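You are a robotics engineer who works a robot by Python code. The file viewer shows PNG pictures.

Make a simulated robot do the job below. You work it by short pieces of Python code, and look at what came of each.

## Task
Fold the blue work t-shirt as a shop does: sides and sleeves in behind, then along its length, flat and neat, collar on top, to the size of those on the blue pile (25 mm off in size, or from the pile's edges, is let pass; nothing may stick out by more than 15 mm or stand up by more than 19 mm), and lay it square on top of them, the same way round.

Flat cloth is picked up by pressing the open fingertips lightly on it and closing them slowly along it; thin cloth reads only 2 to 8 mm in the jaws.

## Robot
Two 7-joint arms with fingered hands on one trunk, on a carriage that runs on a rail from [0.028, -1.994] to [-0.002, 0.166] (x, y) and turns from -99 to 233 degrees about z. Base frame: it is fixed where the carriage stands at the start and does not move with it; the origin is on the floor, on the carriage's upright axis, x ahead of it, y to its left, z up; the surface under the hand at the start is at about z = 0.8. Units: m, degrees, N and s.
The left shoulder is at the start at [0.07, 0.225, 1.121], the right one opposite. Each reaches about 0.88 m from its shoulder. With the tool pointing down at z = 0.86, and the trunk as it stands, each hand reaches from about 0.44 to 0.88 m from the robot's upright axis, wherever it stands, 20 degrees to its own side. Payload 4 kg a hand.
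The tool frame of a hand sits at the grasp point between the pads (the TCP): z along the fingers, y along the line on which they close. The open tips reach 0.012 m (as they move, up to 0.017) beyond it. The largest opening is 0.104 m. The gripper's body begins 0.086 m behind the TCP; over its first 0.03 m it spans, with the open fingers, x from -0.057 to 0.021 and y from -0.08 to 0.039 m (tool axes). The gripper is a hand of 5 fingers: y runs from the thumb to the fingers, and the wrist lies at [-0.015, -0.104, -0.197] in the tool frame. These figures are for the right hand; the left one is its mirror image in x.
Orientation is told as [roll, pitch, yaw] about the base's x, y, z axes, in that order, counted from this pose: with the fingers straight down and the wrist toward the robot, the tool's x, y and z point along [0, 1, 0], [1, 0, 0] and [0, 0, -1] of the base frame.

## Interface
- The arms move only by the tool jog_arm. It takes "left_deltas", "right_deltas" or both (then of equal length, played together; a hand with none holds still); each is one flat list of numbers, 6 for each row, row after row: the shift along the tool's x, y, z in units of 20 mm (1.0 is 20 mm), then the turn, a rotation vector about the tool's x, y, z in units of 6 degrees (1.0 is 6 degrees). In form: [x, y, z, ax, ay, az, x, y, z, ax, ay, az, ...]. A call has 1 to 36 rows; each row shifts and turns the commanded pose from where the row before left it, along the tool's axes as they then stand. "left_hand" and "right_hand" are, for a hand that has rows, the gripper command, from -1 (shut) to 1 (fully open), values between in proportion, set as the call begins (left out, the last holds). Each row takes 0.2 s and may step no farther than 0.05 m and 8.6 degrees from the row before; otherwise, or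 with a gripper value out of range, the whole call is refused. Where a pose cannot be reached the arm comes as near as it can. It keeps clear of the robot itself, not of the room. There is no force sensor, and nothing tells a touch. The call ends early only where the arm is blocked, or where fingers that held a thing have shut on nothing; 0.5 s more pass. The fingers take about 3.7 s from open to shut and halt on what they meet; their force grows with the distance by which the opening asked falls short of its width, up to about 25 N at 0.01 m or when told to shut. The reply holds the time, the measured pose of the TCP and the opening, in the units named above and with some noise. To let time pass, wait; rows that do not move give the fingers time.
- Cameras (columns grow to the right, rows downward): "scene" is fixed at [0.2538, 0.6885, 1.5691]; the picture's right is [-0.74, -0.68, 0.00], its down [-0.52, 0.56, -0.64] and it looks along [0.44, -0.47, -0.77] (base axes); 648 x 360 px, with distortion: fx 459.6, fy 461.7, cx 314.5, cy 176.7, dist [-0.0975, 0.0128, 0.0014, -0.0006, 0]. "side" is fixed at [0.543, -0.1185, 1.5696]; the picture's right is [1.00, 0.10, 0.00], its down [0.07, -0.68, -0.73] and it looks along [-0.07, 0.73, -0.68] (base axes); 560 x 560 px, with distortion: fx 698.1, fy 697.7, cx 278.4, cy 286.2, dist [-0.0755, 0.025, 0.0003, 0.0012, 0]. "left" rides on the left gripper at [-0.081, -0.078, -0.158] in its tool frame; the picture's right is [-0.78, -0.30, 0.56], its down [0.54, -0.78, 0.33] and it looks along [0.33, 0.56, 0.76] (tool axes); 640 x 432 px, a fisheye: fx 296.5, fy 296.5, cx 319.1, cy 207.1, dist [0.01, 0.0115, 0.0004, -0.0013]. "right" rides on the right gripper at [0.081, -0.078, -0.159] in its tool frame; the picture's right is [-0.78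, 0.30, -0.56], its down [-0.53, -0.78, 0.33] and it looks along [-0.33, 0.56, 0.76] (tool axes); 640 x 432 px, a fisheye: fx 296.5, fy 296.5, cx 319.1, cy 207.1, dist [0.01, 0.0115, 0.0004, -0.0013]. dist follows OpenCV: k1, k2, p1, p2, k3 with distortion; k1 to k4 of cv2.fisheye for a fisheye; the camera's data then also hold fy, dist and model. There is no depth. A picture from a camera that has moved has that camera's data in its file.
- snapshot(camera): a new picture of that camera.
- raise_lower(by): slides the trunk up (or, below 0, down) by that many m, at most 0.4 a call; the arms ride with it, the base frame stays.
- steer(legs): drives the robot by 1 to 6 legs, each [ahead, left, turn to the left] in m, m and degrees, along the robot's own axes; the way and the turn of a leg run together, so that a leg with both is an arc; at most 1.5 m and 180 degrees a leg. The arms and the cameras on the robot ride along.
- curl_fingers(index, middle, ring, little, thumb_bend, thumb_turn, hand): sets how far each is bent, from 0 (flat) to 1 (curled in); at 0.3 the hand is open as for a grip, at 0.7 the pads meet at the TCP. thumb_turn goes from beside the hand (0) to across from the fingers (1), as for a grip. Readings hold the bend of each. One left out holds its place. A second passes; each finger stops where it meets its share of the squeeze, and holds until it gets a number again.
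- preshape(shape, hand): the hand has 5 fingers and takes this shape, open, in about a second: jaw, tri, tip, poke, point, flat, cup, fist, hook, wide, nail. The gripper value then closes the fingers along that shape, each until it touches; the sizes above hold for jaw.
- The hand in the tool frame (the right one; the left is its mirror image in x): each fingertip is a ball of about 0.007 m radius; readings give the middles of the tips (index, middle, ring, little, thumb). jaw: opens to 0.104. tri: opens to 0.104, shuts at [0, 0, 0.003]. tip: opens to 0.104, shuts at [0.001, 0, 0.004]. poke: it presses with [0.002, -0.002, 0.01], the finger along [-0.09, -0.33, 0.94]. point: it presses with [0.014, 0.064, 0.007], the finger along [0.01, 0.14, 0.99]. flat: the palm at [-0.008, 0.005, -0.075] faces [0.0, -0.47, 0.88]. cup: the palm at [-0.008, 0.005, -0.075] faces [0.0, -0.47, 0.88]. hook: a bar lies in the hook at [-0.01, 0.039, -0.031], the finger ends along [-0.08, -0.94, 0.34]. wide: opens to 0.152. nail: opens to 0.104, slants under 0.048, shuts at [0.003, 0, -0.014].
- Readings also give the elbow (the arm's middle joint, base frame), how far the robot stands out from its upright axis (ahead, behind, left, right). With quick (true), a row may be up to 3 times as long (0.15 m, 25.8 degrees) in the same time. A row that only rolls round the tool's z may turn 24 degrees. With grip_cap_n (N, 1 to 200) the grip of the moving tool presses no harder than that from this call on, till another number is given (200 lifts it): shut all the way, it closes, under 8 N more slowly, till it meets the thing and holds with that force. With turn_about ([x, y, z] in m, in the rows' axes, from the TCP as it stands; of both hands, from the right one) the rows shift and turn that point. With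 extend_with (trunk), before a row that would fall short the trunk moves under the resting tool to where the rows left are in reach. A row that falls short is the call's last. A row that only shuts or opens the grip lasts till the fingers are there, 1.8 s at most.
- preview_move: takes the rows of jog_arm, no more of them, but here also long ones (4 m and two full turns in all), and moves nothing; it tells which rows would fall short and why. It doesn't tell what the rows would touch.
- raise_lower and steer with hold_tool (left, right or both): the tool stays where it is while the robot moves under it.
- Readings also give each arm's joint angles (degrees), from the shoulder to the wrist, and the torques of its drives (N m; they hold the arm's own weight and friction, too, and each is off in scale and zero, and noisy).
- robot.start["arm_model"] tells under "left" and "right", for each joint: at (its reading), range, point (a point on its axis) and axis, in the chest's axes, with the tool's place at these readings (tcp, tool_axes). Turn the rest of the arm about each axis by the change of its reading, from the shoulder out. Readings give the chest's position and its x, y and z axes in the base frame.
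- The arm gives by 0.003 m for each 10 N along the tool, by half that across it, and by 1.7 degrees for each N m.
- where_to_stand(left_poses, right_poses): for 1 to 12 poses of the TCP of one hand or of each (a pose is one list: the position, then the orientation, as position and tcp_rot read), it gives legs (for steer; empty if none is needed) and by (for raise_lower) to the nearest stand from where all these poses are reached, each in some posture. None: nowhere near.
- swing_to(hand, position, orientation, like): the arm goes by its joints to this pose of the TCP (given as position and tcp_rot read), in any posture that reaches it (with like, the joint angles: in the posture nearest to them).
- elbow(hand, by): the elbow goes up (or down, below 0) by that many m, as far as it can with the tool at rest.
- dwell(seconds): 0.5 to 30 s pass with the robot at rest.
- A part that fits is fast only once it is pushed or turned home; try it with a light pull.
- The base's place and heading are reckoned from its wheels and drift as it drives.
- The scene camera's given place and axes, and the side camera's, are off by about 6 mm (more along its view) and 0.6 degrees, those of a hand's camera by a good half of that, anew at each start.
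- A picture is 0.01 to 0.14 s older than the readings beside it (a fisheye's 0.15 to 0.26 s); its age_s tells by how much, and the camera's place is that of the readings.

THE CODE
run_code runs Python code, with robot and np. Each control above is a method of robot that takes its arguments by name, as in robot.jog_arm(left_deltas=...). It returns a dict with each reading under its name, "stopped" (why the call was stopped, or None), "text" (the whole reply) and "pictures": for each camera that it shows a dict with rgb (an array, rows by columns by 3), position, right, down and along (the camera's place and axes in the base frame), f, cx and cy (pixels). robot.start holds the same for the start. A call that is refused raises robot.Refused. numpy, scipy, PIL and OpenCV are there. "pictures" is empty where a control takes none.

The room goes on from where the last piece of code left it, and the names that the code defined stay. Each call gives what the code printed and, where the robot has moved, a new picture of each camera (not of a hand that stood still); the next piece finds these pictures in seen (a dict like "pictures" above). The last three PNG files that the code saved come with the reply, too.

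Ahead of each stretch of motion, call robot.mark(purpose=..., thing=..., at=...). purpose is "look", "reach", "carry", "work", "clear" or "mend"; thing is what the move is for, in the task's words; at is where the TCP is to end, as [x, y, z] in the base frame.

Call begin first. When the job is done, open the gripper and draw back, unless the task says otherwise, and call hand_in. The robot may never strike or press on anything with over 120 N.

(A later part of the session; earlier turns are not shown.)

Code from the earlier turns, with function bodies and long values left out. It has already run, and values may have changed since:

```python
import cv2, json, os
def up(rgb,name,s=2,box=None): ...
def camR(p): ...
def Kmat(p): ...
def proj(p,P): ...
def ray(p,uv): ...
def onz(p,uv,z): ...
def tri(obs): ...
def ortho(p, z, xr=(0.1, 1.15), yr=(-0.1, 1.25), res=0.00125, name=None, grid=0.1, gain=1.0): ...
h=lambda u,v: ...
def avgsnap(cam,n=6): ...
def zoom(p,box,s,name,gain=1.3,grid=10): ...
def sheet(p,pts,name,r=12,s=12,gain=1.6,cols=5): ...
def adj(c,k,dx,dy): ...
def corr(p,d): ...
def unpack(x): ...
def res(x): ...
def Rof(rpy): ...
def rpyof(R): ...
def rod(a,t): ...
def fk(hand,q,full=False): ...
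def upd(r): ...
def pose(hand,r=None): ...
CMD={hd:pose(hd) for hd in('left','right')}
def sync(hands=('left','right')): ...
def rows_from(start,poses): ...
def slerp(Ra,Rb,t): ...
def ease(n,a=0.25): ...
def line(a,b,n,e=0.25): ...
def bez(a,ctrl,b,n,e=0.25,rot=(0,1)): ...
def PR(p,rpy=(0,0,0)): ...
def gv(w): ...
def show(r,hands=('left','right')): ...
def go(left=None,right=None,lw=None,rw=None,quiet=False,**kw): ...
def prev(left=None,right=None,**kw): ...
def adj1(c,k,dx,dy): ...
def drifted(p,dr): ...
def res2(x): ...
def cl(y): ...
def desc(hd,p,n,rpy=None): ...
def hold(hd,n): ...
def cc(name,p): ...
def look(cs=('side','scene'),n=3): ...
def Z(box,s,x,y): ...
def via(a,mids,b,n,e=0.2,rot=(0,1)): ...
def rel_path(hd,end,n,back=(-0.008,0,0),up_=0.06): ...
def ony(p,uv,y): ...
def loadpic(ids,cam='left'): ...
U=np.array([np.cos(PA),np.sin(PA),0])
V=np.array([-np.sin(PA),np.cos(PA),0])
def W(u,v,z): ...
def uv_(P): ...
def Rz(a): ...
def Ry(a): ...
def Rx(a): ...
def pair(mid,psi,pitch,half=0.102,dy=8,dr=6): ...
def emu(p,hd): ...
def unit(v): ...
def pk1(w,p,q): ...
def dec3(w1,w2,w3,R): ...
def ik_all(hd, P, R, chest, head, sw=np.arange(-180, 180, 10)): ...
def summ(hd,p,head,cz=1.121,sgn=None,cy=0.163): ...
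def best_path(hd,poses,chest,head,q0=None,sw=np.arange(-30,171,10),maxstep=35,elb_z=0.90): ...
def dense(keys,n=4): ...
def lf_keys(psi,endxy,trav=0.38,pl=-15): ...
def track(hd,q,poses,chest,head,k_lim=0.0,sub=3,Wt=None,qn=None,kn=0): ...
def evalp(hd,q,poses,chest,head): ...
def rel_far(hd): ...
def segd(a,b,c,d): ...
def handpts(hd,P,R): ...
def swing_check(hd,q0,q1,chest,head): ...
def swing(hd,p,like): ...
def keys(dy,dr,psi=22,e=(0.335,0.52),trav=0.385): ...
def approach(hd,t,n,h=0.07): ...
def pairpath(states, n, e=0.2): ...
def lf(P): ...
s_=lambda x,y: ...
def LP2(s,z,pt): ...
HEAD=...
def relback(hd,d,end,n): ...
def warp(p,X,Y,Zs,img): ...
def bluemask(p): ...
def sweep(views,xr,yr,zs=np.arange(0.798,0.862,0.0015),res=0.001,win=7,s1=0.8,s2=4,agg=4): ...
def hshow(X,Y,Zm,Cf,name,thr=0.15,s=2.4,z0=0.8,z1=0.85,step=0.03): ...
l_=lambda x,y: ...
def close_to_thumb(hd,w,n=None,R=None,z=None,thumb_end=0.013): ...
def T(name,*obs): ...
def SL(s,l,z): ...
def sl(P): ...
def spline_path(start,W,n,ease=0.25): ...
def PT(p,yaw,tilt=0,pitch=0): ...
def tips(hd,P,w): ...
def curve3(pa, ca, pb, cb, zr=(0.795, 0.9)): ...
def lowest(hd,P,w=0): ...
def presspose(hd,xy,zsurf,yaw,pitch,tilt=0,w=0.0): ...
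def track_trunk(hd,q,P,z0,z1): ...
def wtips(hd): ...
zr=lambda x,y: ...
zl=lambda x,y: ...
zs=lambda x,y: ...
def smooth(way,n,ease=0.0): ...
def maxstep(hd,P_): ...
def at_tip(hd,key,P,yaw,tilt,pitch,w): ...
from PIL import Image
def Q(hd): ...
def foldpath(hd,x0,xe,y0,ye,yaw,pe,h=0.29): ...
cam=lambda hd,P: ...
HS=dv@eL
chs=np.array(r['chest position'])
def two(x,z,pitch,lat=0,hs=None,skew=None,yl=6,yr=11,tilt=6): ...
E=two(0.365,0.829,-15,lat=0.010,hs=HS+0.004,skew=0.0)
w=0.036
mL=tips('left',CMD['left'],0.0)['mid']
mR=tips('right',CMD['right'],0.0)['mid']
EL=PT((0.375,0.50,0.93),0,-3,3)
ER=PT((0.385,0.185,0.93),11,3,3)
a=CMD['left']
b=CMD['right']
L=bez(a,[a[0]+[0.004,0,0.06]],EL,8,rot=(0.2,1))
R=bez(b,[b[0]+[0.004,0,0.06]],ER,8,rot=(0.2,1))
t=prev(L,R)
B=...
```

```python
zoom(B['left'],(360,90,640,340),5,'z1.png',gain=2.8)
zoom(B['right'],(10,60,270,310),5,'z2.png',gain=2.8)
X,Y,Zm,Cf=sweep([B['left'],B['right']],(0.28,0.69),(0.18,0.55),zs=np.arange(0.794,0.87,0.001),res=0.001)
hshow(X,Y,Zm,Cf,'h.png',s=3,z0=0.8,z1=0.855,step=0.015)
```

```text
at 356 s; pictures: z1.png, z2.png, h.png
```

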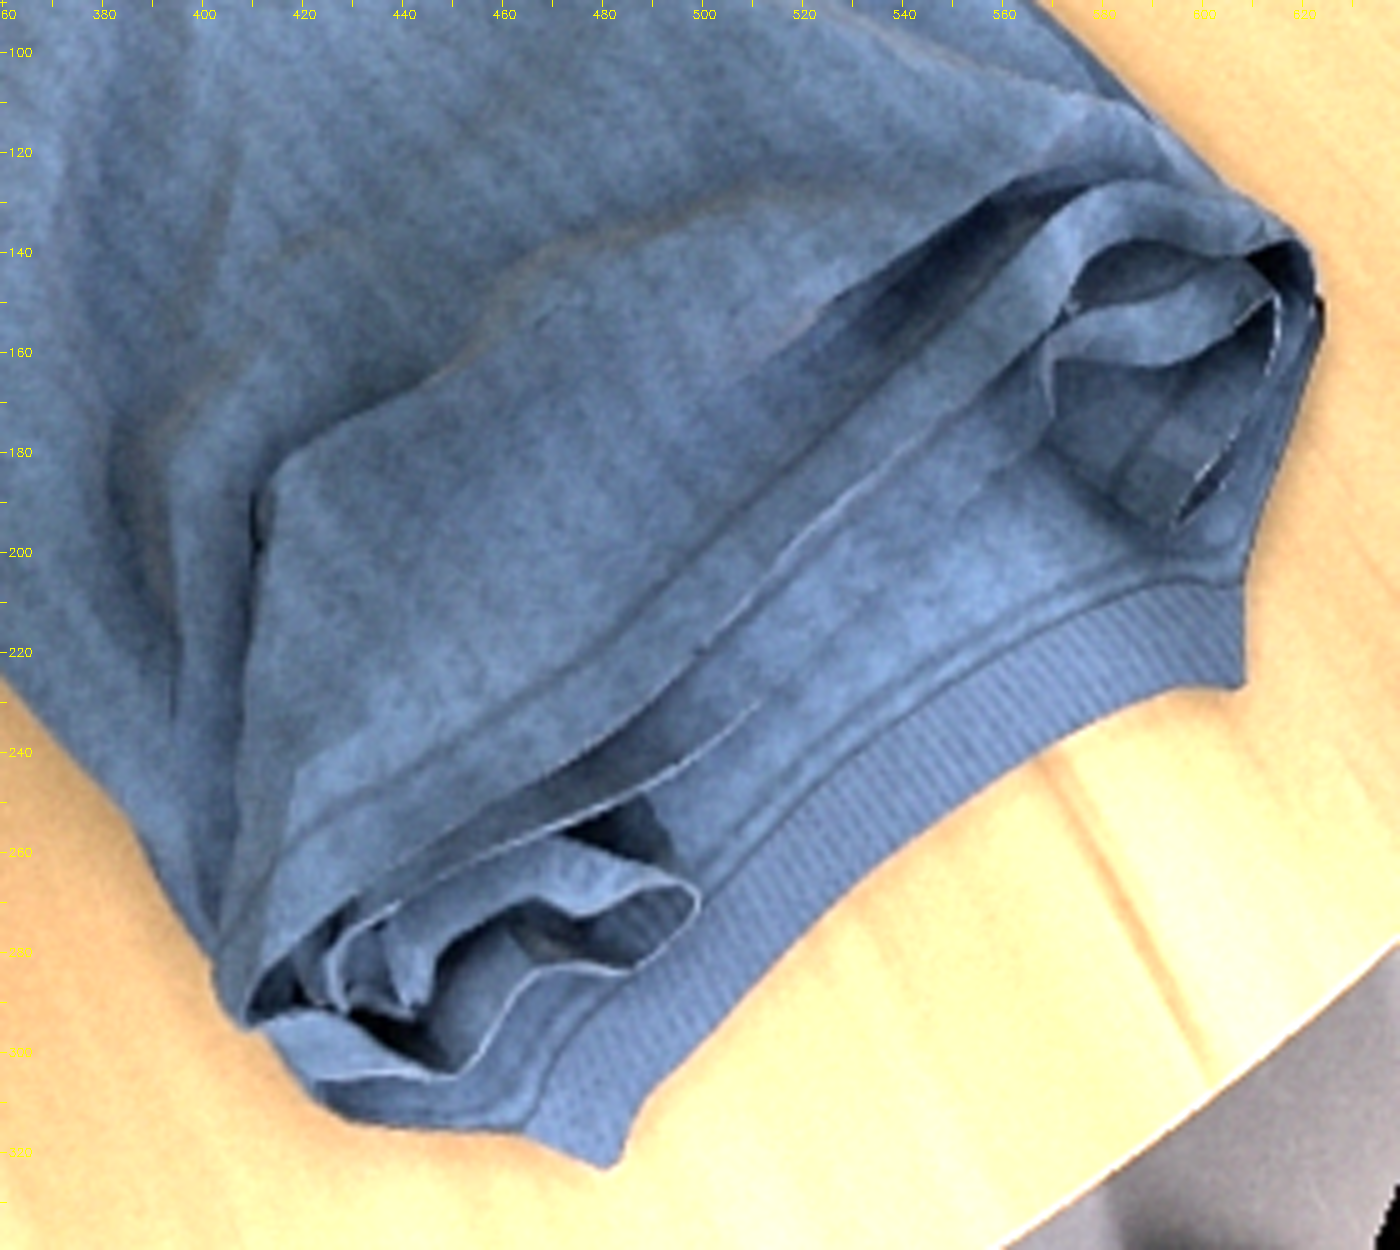

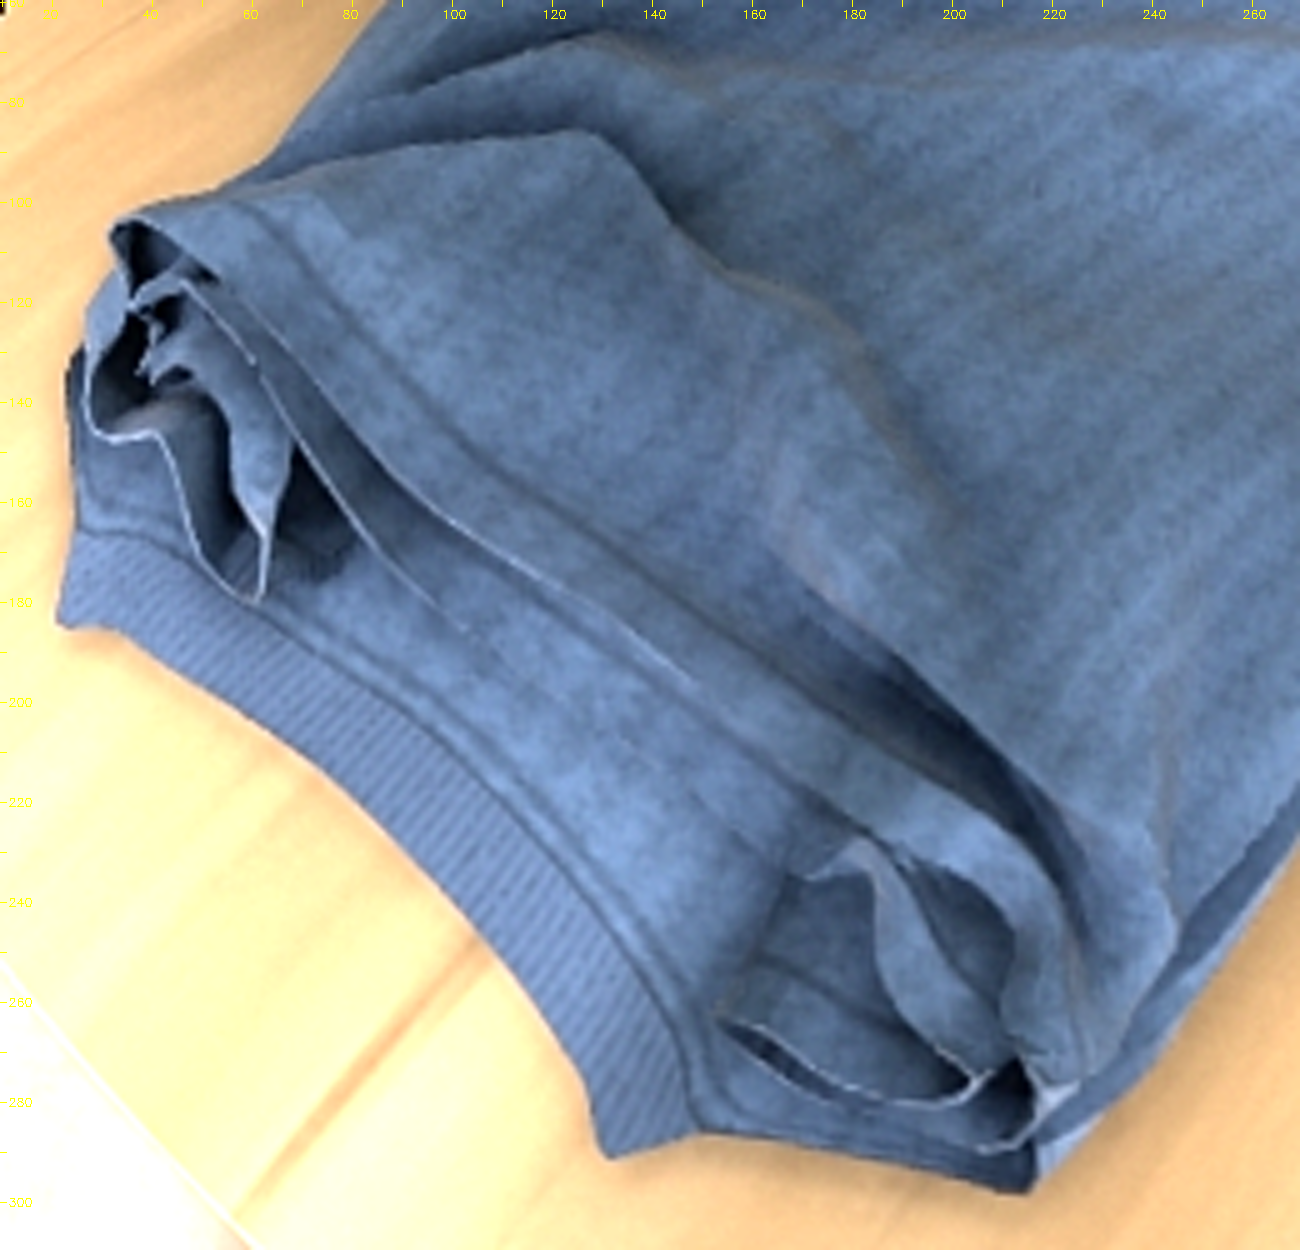

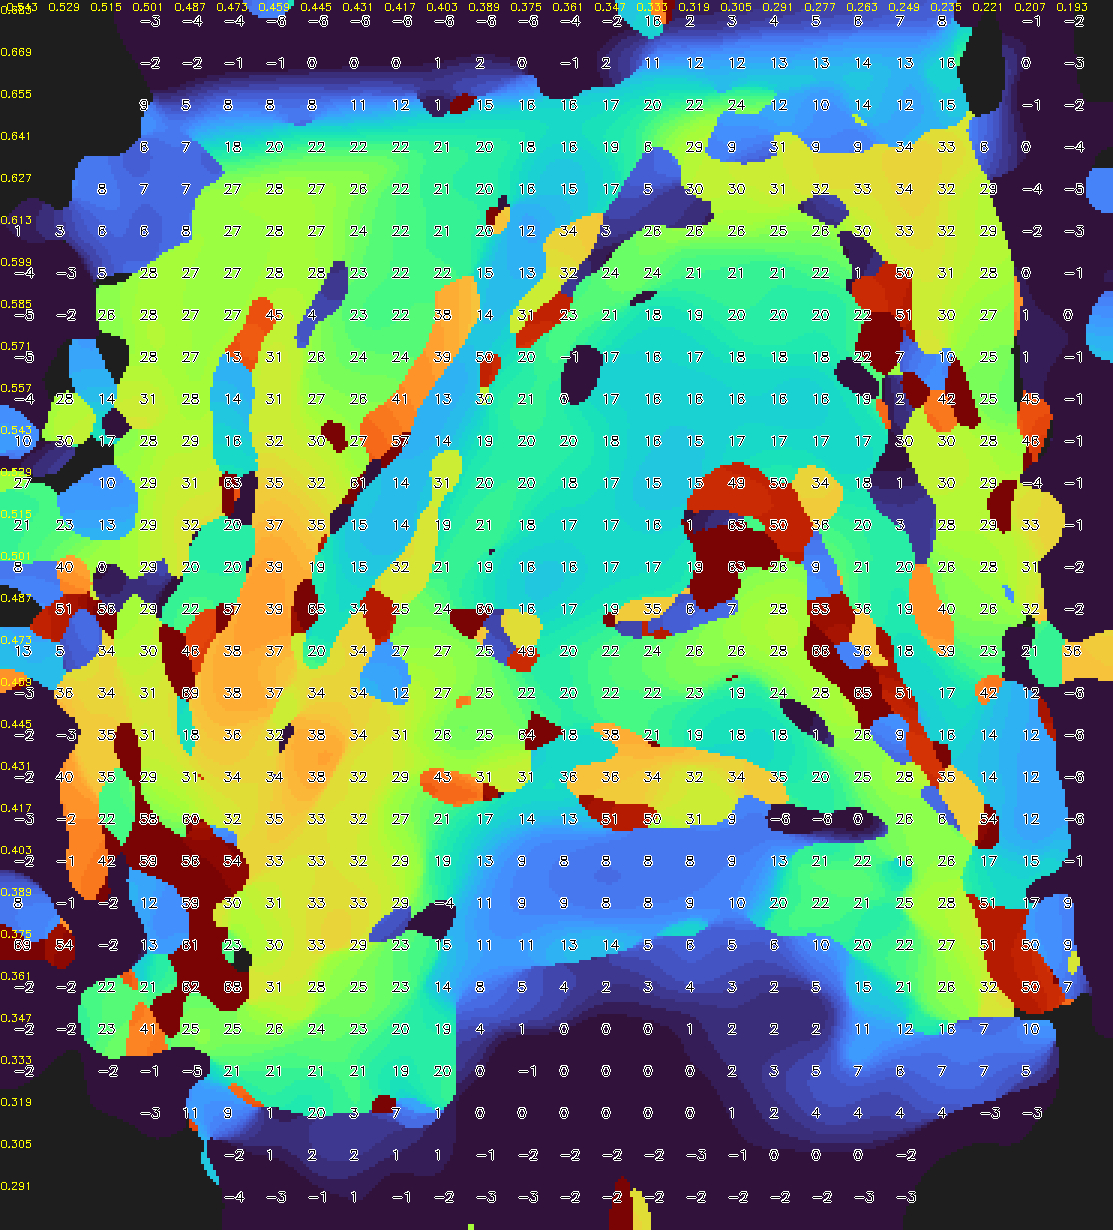

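```python
B0=B
w=0.036
P_h=at_tip('left','thumb',(0.405,1.035,0.872),57,0,-10,w)
P_p=at_tip('left','thumb',(0.405,1.035,0.838),57,0,-10,w)
a=CMD['left']
L=bez(a,[(0.42,0.70,0.97),(0.42,0.95,0.96)],P_h,18,rot=(0,0.85))
print(maxstep('left',L),prev(L+line(P_h,P_p,2),None)[:400])
m,e,qs,el=evalp('left',Q('left'),L+[P_p],chs,HEAD); print(m,e,qs[-1].round(0),el.min(0),el.max(0))
print(uv_(np.array([0.405,1.035,0.835])))
zoom(B['side'],(210,70,430,190),7,'z1.png',gain=1.5)
```

```text
(np.float64(0.039566396943331125), np.float64(4.748767702446296)) every row is in reach
55.97366275901556 1.7599408339518845e-06 [ 65.  53. -77.  15.  86. -27.  10.] [-0.01363611  0.69443969  1.10944664] [0.15958944 0.73785698 1.18903128]
[-0.11348875 -0.10547793]
at 356 s; pictures: scene, side, z1.png
```

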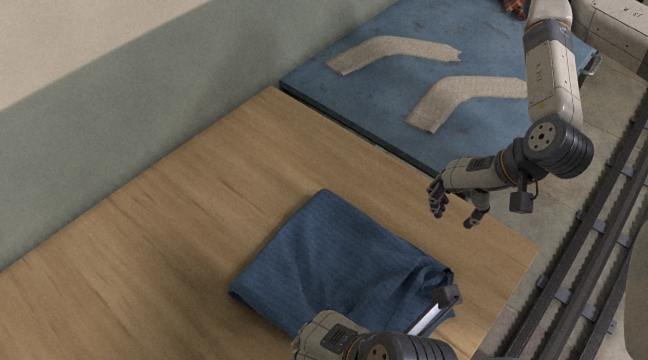

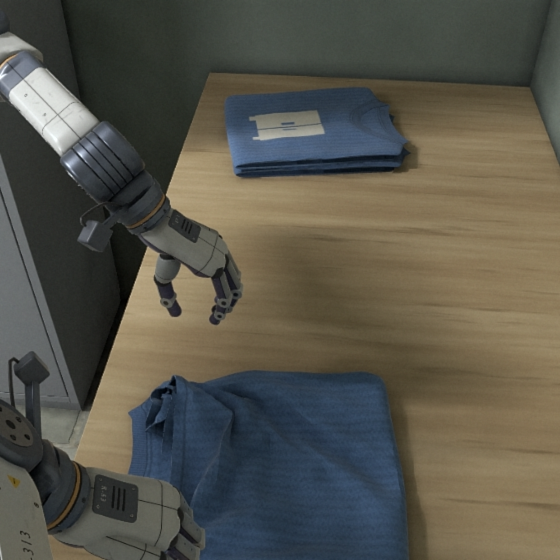

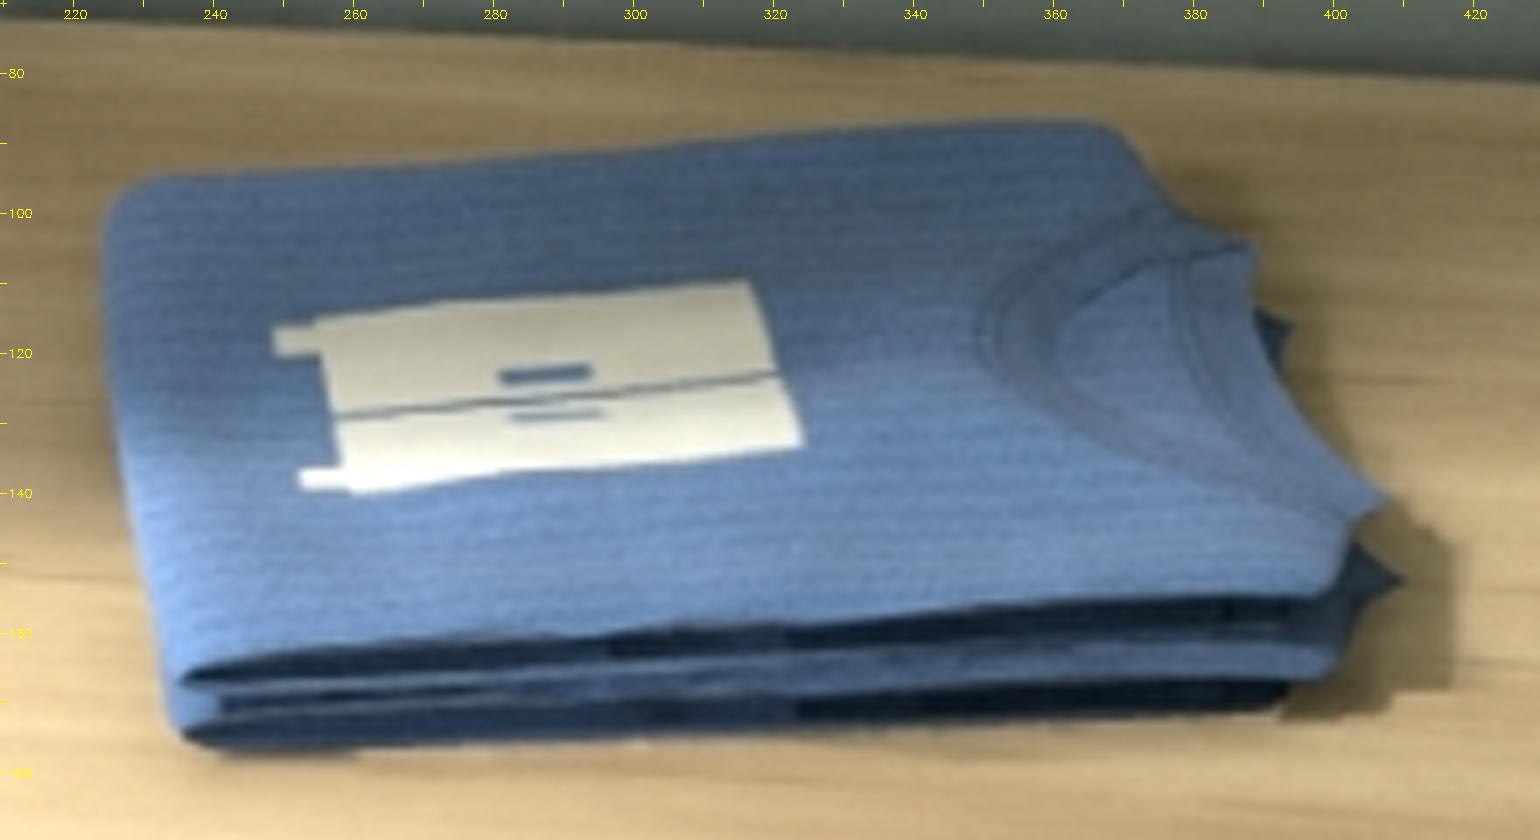

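```python
robot.mark(purpose='reach',thing='blue pile',at=[float(v) for v in P_h[0]])
go(left=L)
B=look(('side','left'),5); Bp=B
Image.fromarray(np.clip(B['left']['rgb']*2.0,0,255).astype(np.uint8)).resize((1600,1080),Image.LANCZOS).save('hands.png')
X,Y,Zm,Cf=sweep([B['left'],B['side']],(0.30,0.72),(0.95,1.30),zs=np.arange(0.79,0.87,0.001),res=0.0012)
hshow(X,Y,Zm,Cf,'h.png',s=3,z0=0.8,z1=0.855,step=0.025)
```

```text
t 359.9 stopped None base [-0.0008, 0.1621, 12.4] chest [-0.0027, 0.1629, 1.199]
  left [0.4181 1.0577 0.8827] [0.0, -10.2, 57.0] err mm [-1.1  0.8  3.1] w 0.0367 elbow [0.128, 0.712, 1.13] q [67.3, 59.5, -76.6, 27.4, 74.7, -31.3, 21.1]
at 360 s; pictures: scene, left, side, hands.png, h.png
```

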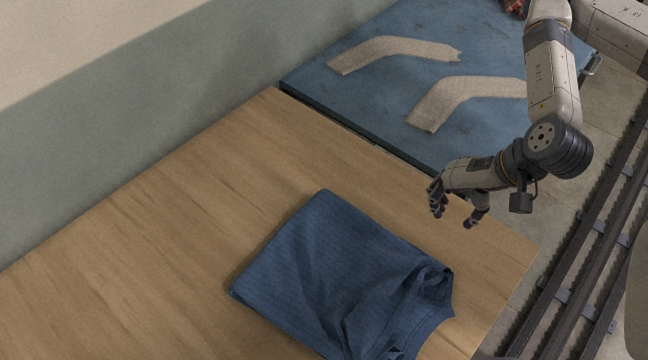

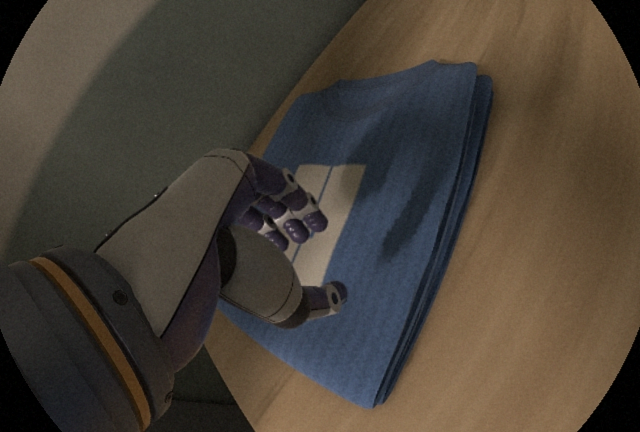

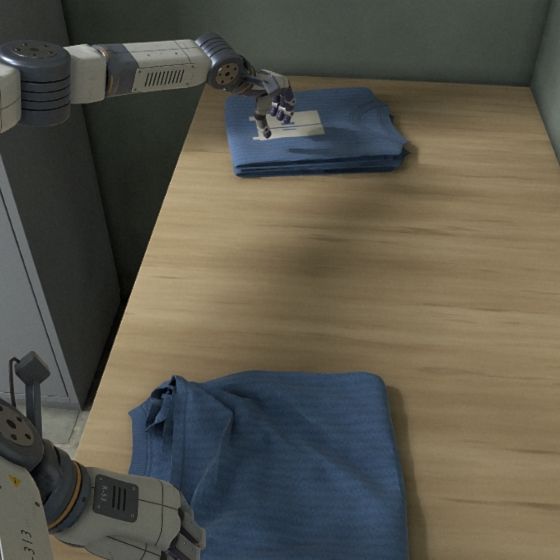

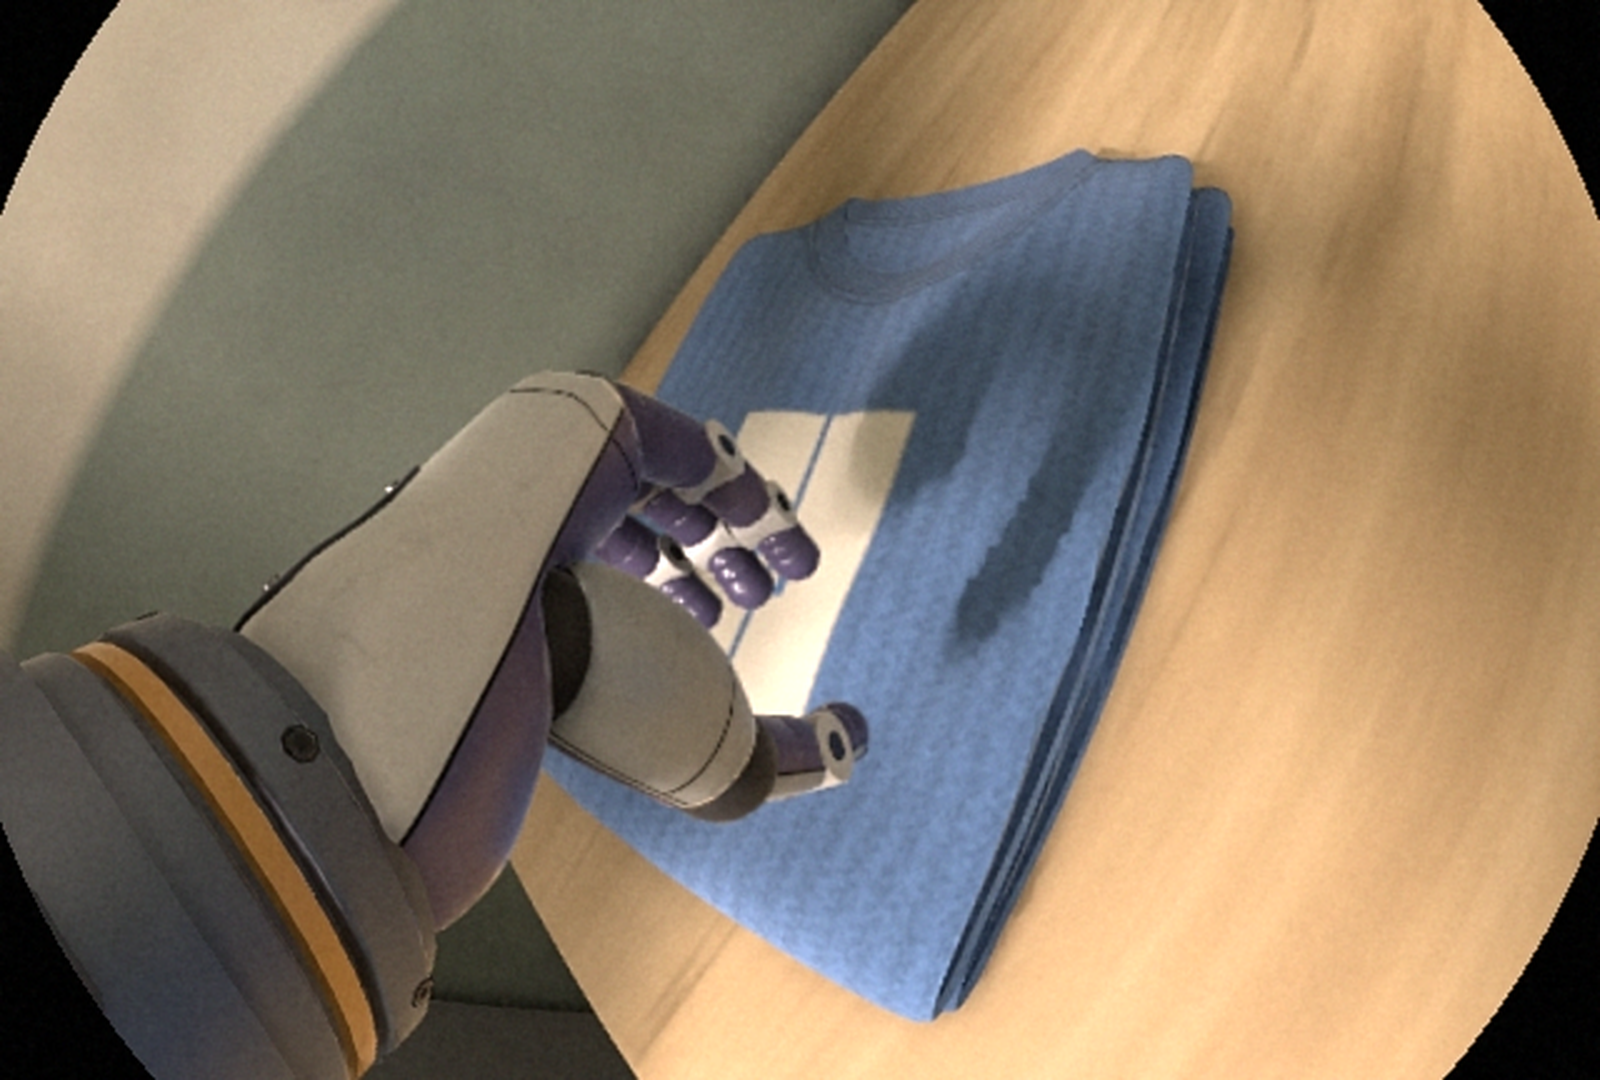

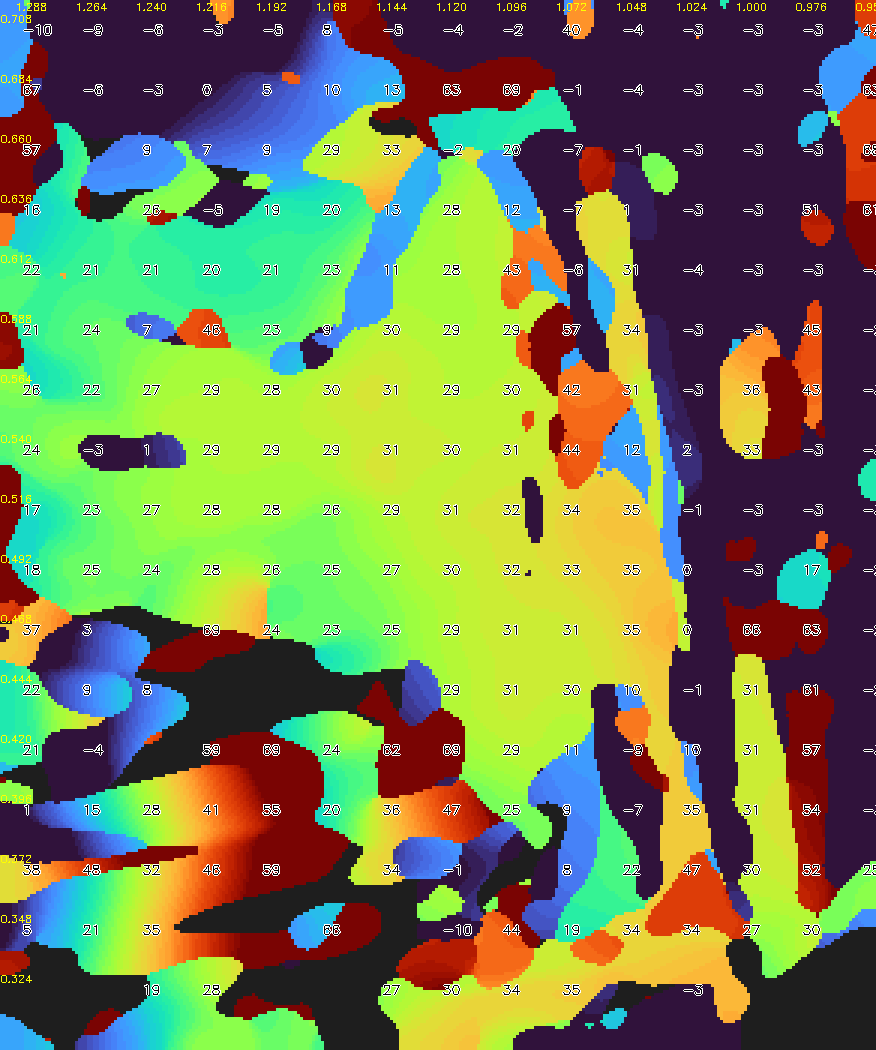

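```python
P_p=at_tip('left','thumb',(0.405,1.035,0.8385),57,0,-10,w)
robot.mark(purpose='reach',thing='blue pile',at=[float(v) for v in P_p[0]])
r=go(left=line(CMD['left'],P_p,5)); print(wtips('left')[4], np.round(r['left_joint torques'],1))
B=look(('side','left'),3)
Image.fromarray(np.clip(B['left']['rgb']*2.0,0,255).astype(np.uint8)).resize((1280,864),Image.LANCZOS).save('hands.png')
```

```text
t 361.2 stopped None base [-0.0008, 0.1621, 12.4] chest [-0.0032, 0.1615, 1.1991]
  left [0.4184 1.0566 0.853 ] [-0.1, -10.2, 57.0] err mm [-0.8 -0.3  6.9] w 0.0369 elbow [0.152, 0.698, 1.111] q [64.4, 54.0, -72.7, 17.6, 80.0, -28.1, 12.2]
[0.4057 1.0361 0.8458] [11.5  6.2  1.  -0.7 -0.2  0.2  0.1]
at 361 s; pictures: scene, left, side, hands.png
```

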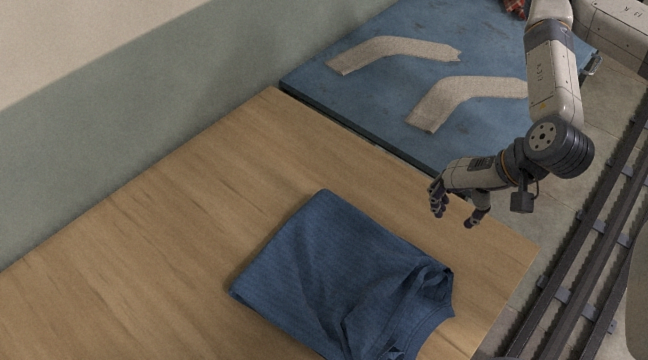

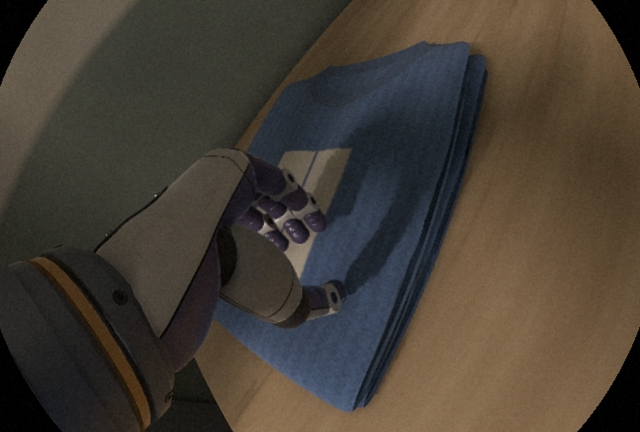

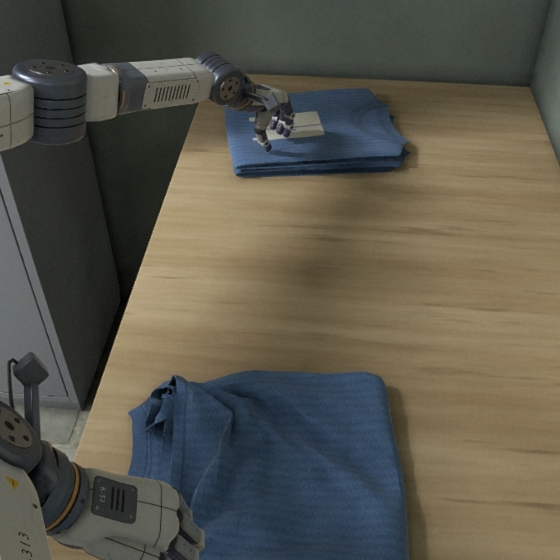

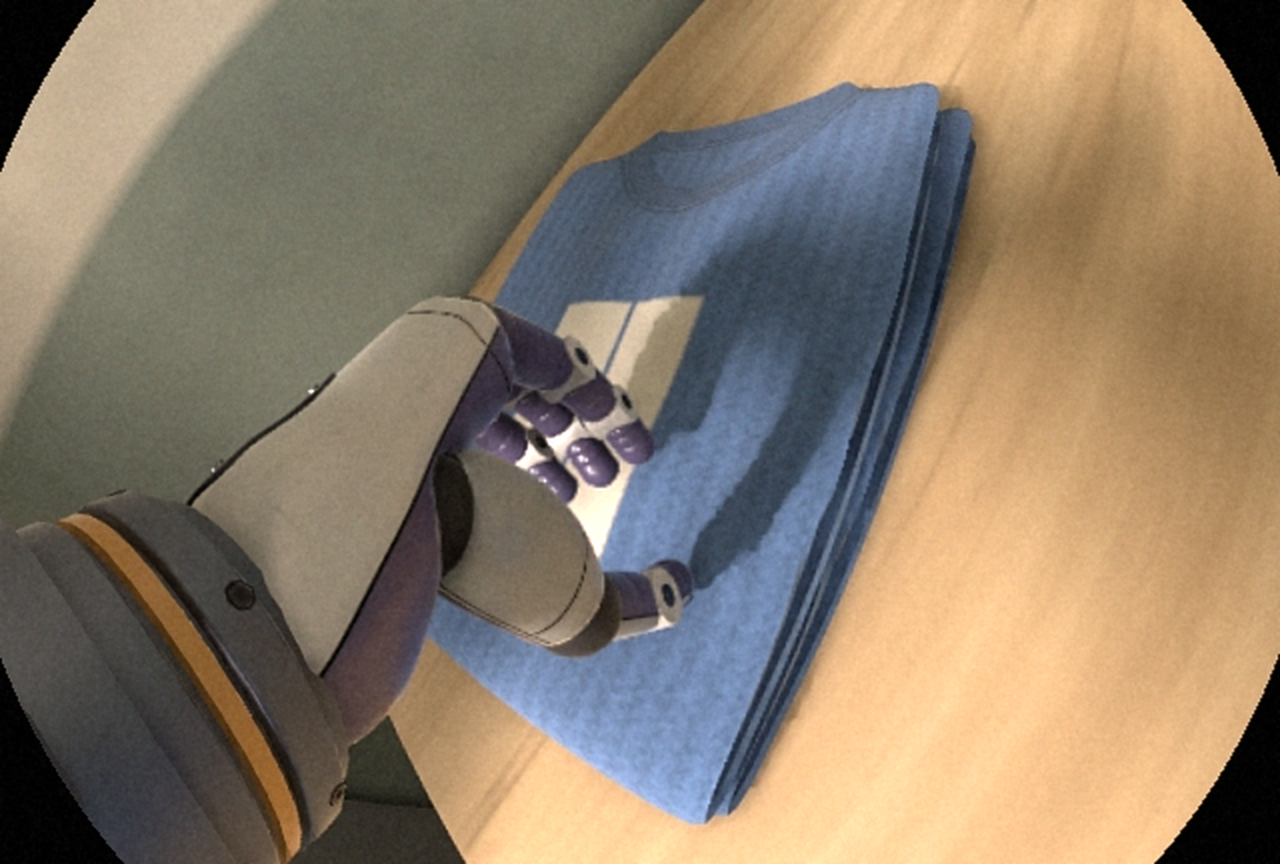

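```python
S0=look(('side',),6)['side']
a=CMD['left']; E=(a[0]+[0,-0.02,0],a[1])
robot.mark(purpose='work',thing='blue pile (slide it into reach)',at=[float(v) for v in E[0]])
r=go(left=line(a,E,4)); print(wtips('left')[4], np.round(r['left_joint torques'],1))
B=look(('side','left'),6)
def gray(p): return cv2.cvtColor(np.clip(p['rgb'],0,255).astype(np.uint8),cv2.COLOR_RGB2GRAY).astype(np.float32)
for nm,(x0,y0,x1,y1) in {'N0':(222,155,290,185),'collar':(340,80,420,180)}.items():
    print(nm,cv2.phaseCorrelate(gray(S0)[y0:y1,x0:x1],gray(B['side'])[y0:y1,x0:x1],cv2.createHanningWindow((x1-x0,y1-y0),cv2.CV_32F)))
im=np.vstack([np.clip(p['rgb']*1.5,0,255).astype(np.uint8)[70:200,200:440] for p in (S0,B['side'])])
Image.fromarray(cv2.resize(im,None,fx=5,fy=5,interpolation=cv2.INTER_CUBIC)).save('z1.png')
```

```text
t 362.4 stopped None base [-0.0008, 0.1621, 12.4] chest [-0.0032, 0.1621, 1.1994]
  left [0.4183 1.0377 0.8526] [0.0, -10.4, 57.1] err mm [-0.9  0.8  6.5] w 0.0371 elbow [0.115, 0.716, 1.127] q [65.4, 61.6, -84.3, 34.8, 70.9, -27.6, 34.3]
[0.4056 1.0179 0.8462] [10.1  6.   2.3  0.   0.  -0.1  0.1]
N0 ((-0.2819650715739428, 0.058420709107076974), 0.9804564159225535)
collar ((-0.08290755478320477, 0.08483499421575402), 0.9216193097233772)
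at 362 s; pictures: scene, left, side, z1.png
```

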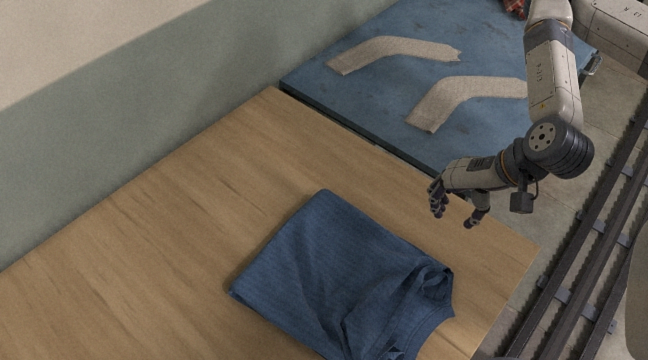

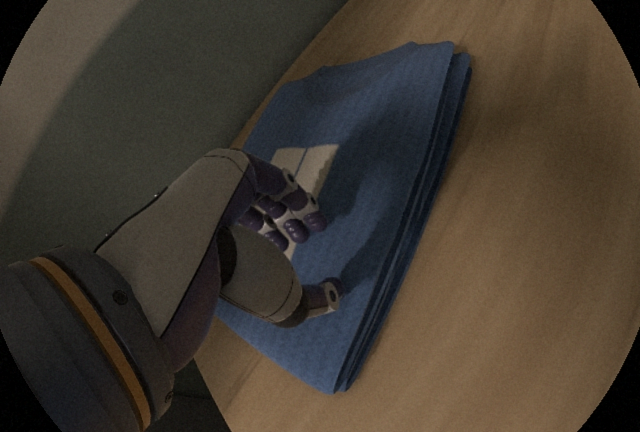

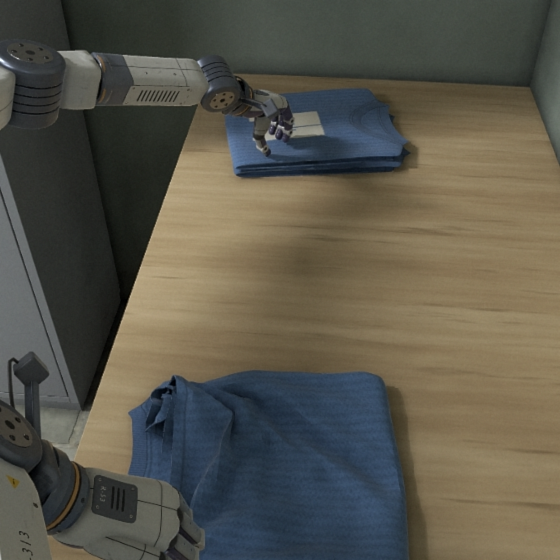

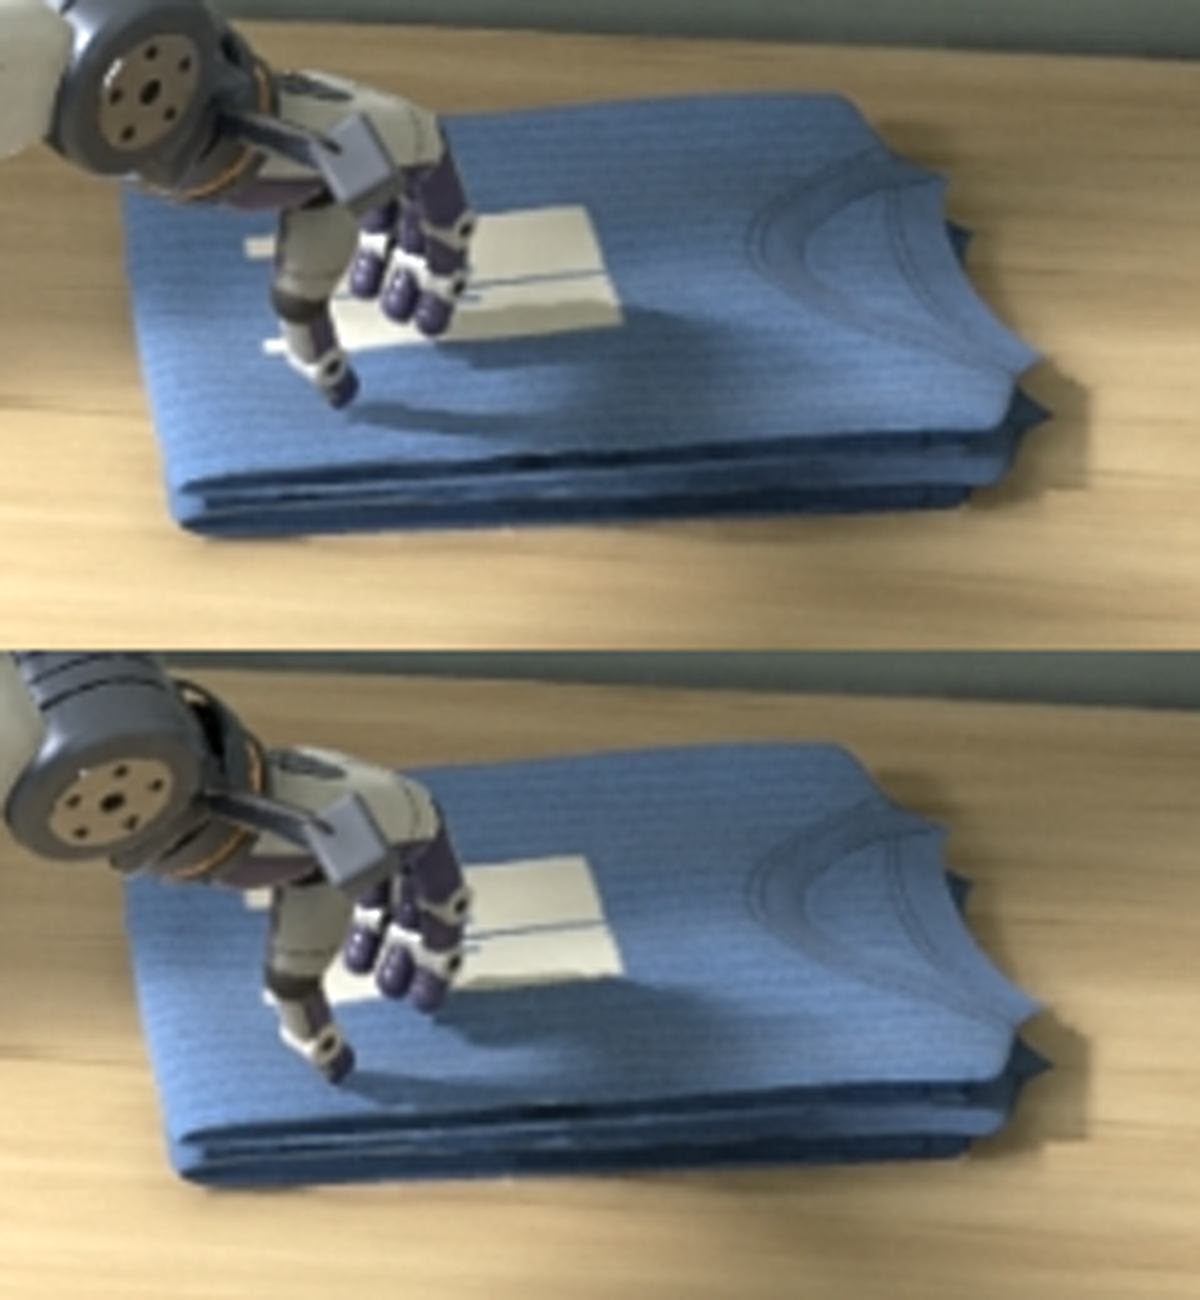

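```python
U3=np.append(U[:2],0); V3=np.append(V[:2],0)
e0=W(-0.11,-0.14,0.826)
Pa=at_tip('left','mid',e0-V3*0.028,82,0,-4,w); Pb=at_tip('left','mid',e0-V3*0.006,82,0,-4,w)
print(e0,tips('left',Pb,w))
a=CMD['left']
L=bez(a,[a[0]+[0,-0.01,0.025],Pa[0]+[0,0,0.06]],Pa,9,rot=(0.1,0.8))+line(Pa,Pb,4)
t=prev(L,None); print(t[:200],maxstep('left',L))
if t.startswith('every'):
    robot.mark(purpose='look',thing='blue pile (does it slide?)',at=[float(v) for v in Pb[0]])
    r=go(left=L); print([np.round(uv_(p),4).tolist() for p in wtips('left')], np.round(r['left_joint torques'],1))
    B=look(('side','left'),6)
    for nm,(x0,y0,x1,y1) in {'collar':(340,80,420,180),'far':(215,85,260,130)}.items():
        print(nm,cv2.phaseCorrelate(gray(B0['side'])[y0:y1,x0:x1],gray(B['side'])[y0:y1,x0:x1],cv2.createHanningWindow((x1-x0,y1-y0),cv2.CV_32F)))
    zoom(B['left'],(180,60,520,400),3.5,'z1.png',gain=2.2)
```

```text
[0.41605036 1.00210876 0.826     ] {'idx': array([0.4342, 0.9939, 0.826 ]), 'mid': array([0.4174, 0.9963, 0.826 ]), 'ring': array([0.4007, 0.9993, 0.83  ]), 'lit': array([0.3858, 1.0015, 0.8431]), 'thumb': array([0.4211, 0.9433, 0.8233])}
every row is in reach (np.float64(0.016716647840778583), np.float64(5.0583709714769265))
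t 365.5 stopped None base [-0.0008, 0.1621, 12.4] chest [-0.0027, 0.1627, 1.1988]
  left [0.4246 0.9697 0.8318] [-0.1, -4.3, 81.8] err mm [-0.2 -0.1  3.6] w 0.0367 elbow [0.126, 0.713, 1.13] q [68.4, 59.9, -88.8, 49.0, 49.8, -53.7, 79.5]
[[-0.0944, -0.1524], [-0.1103, -0.147], [-0.1244, -0.1396], [-0.1385, -0.1347], [-0.1187, -0.1988]] [13.2  7.   4.2 -1.2 -0.9  0.2  0.3]
collar ((-0.1593640614634353, 0.12600124466820972), 0.5075700514316559)
far ((-15.78567313767335, 19.09768025288723), 0.45772317109284577)
at 365 s; pictures: scene, left, side, z1.png
```

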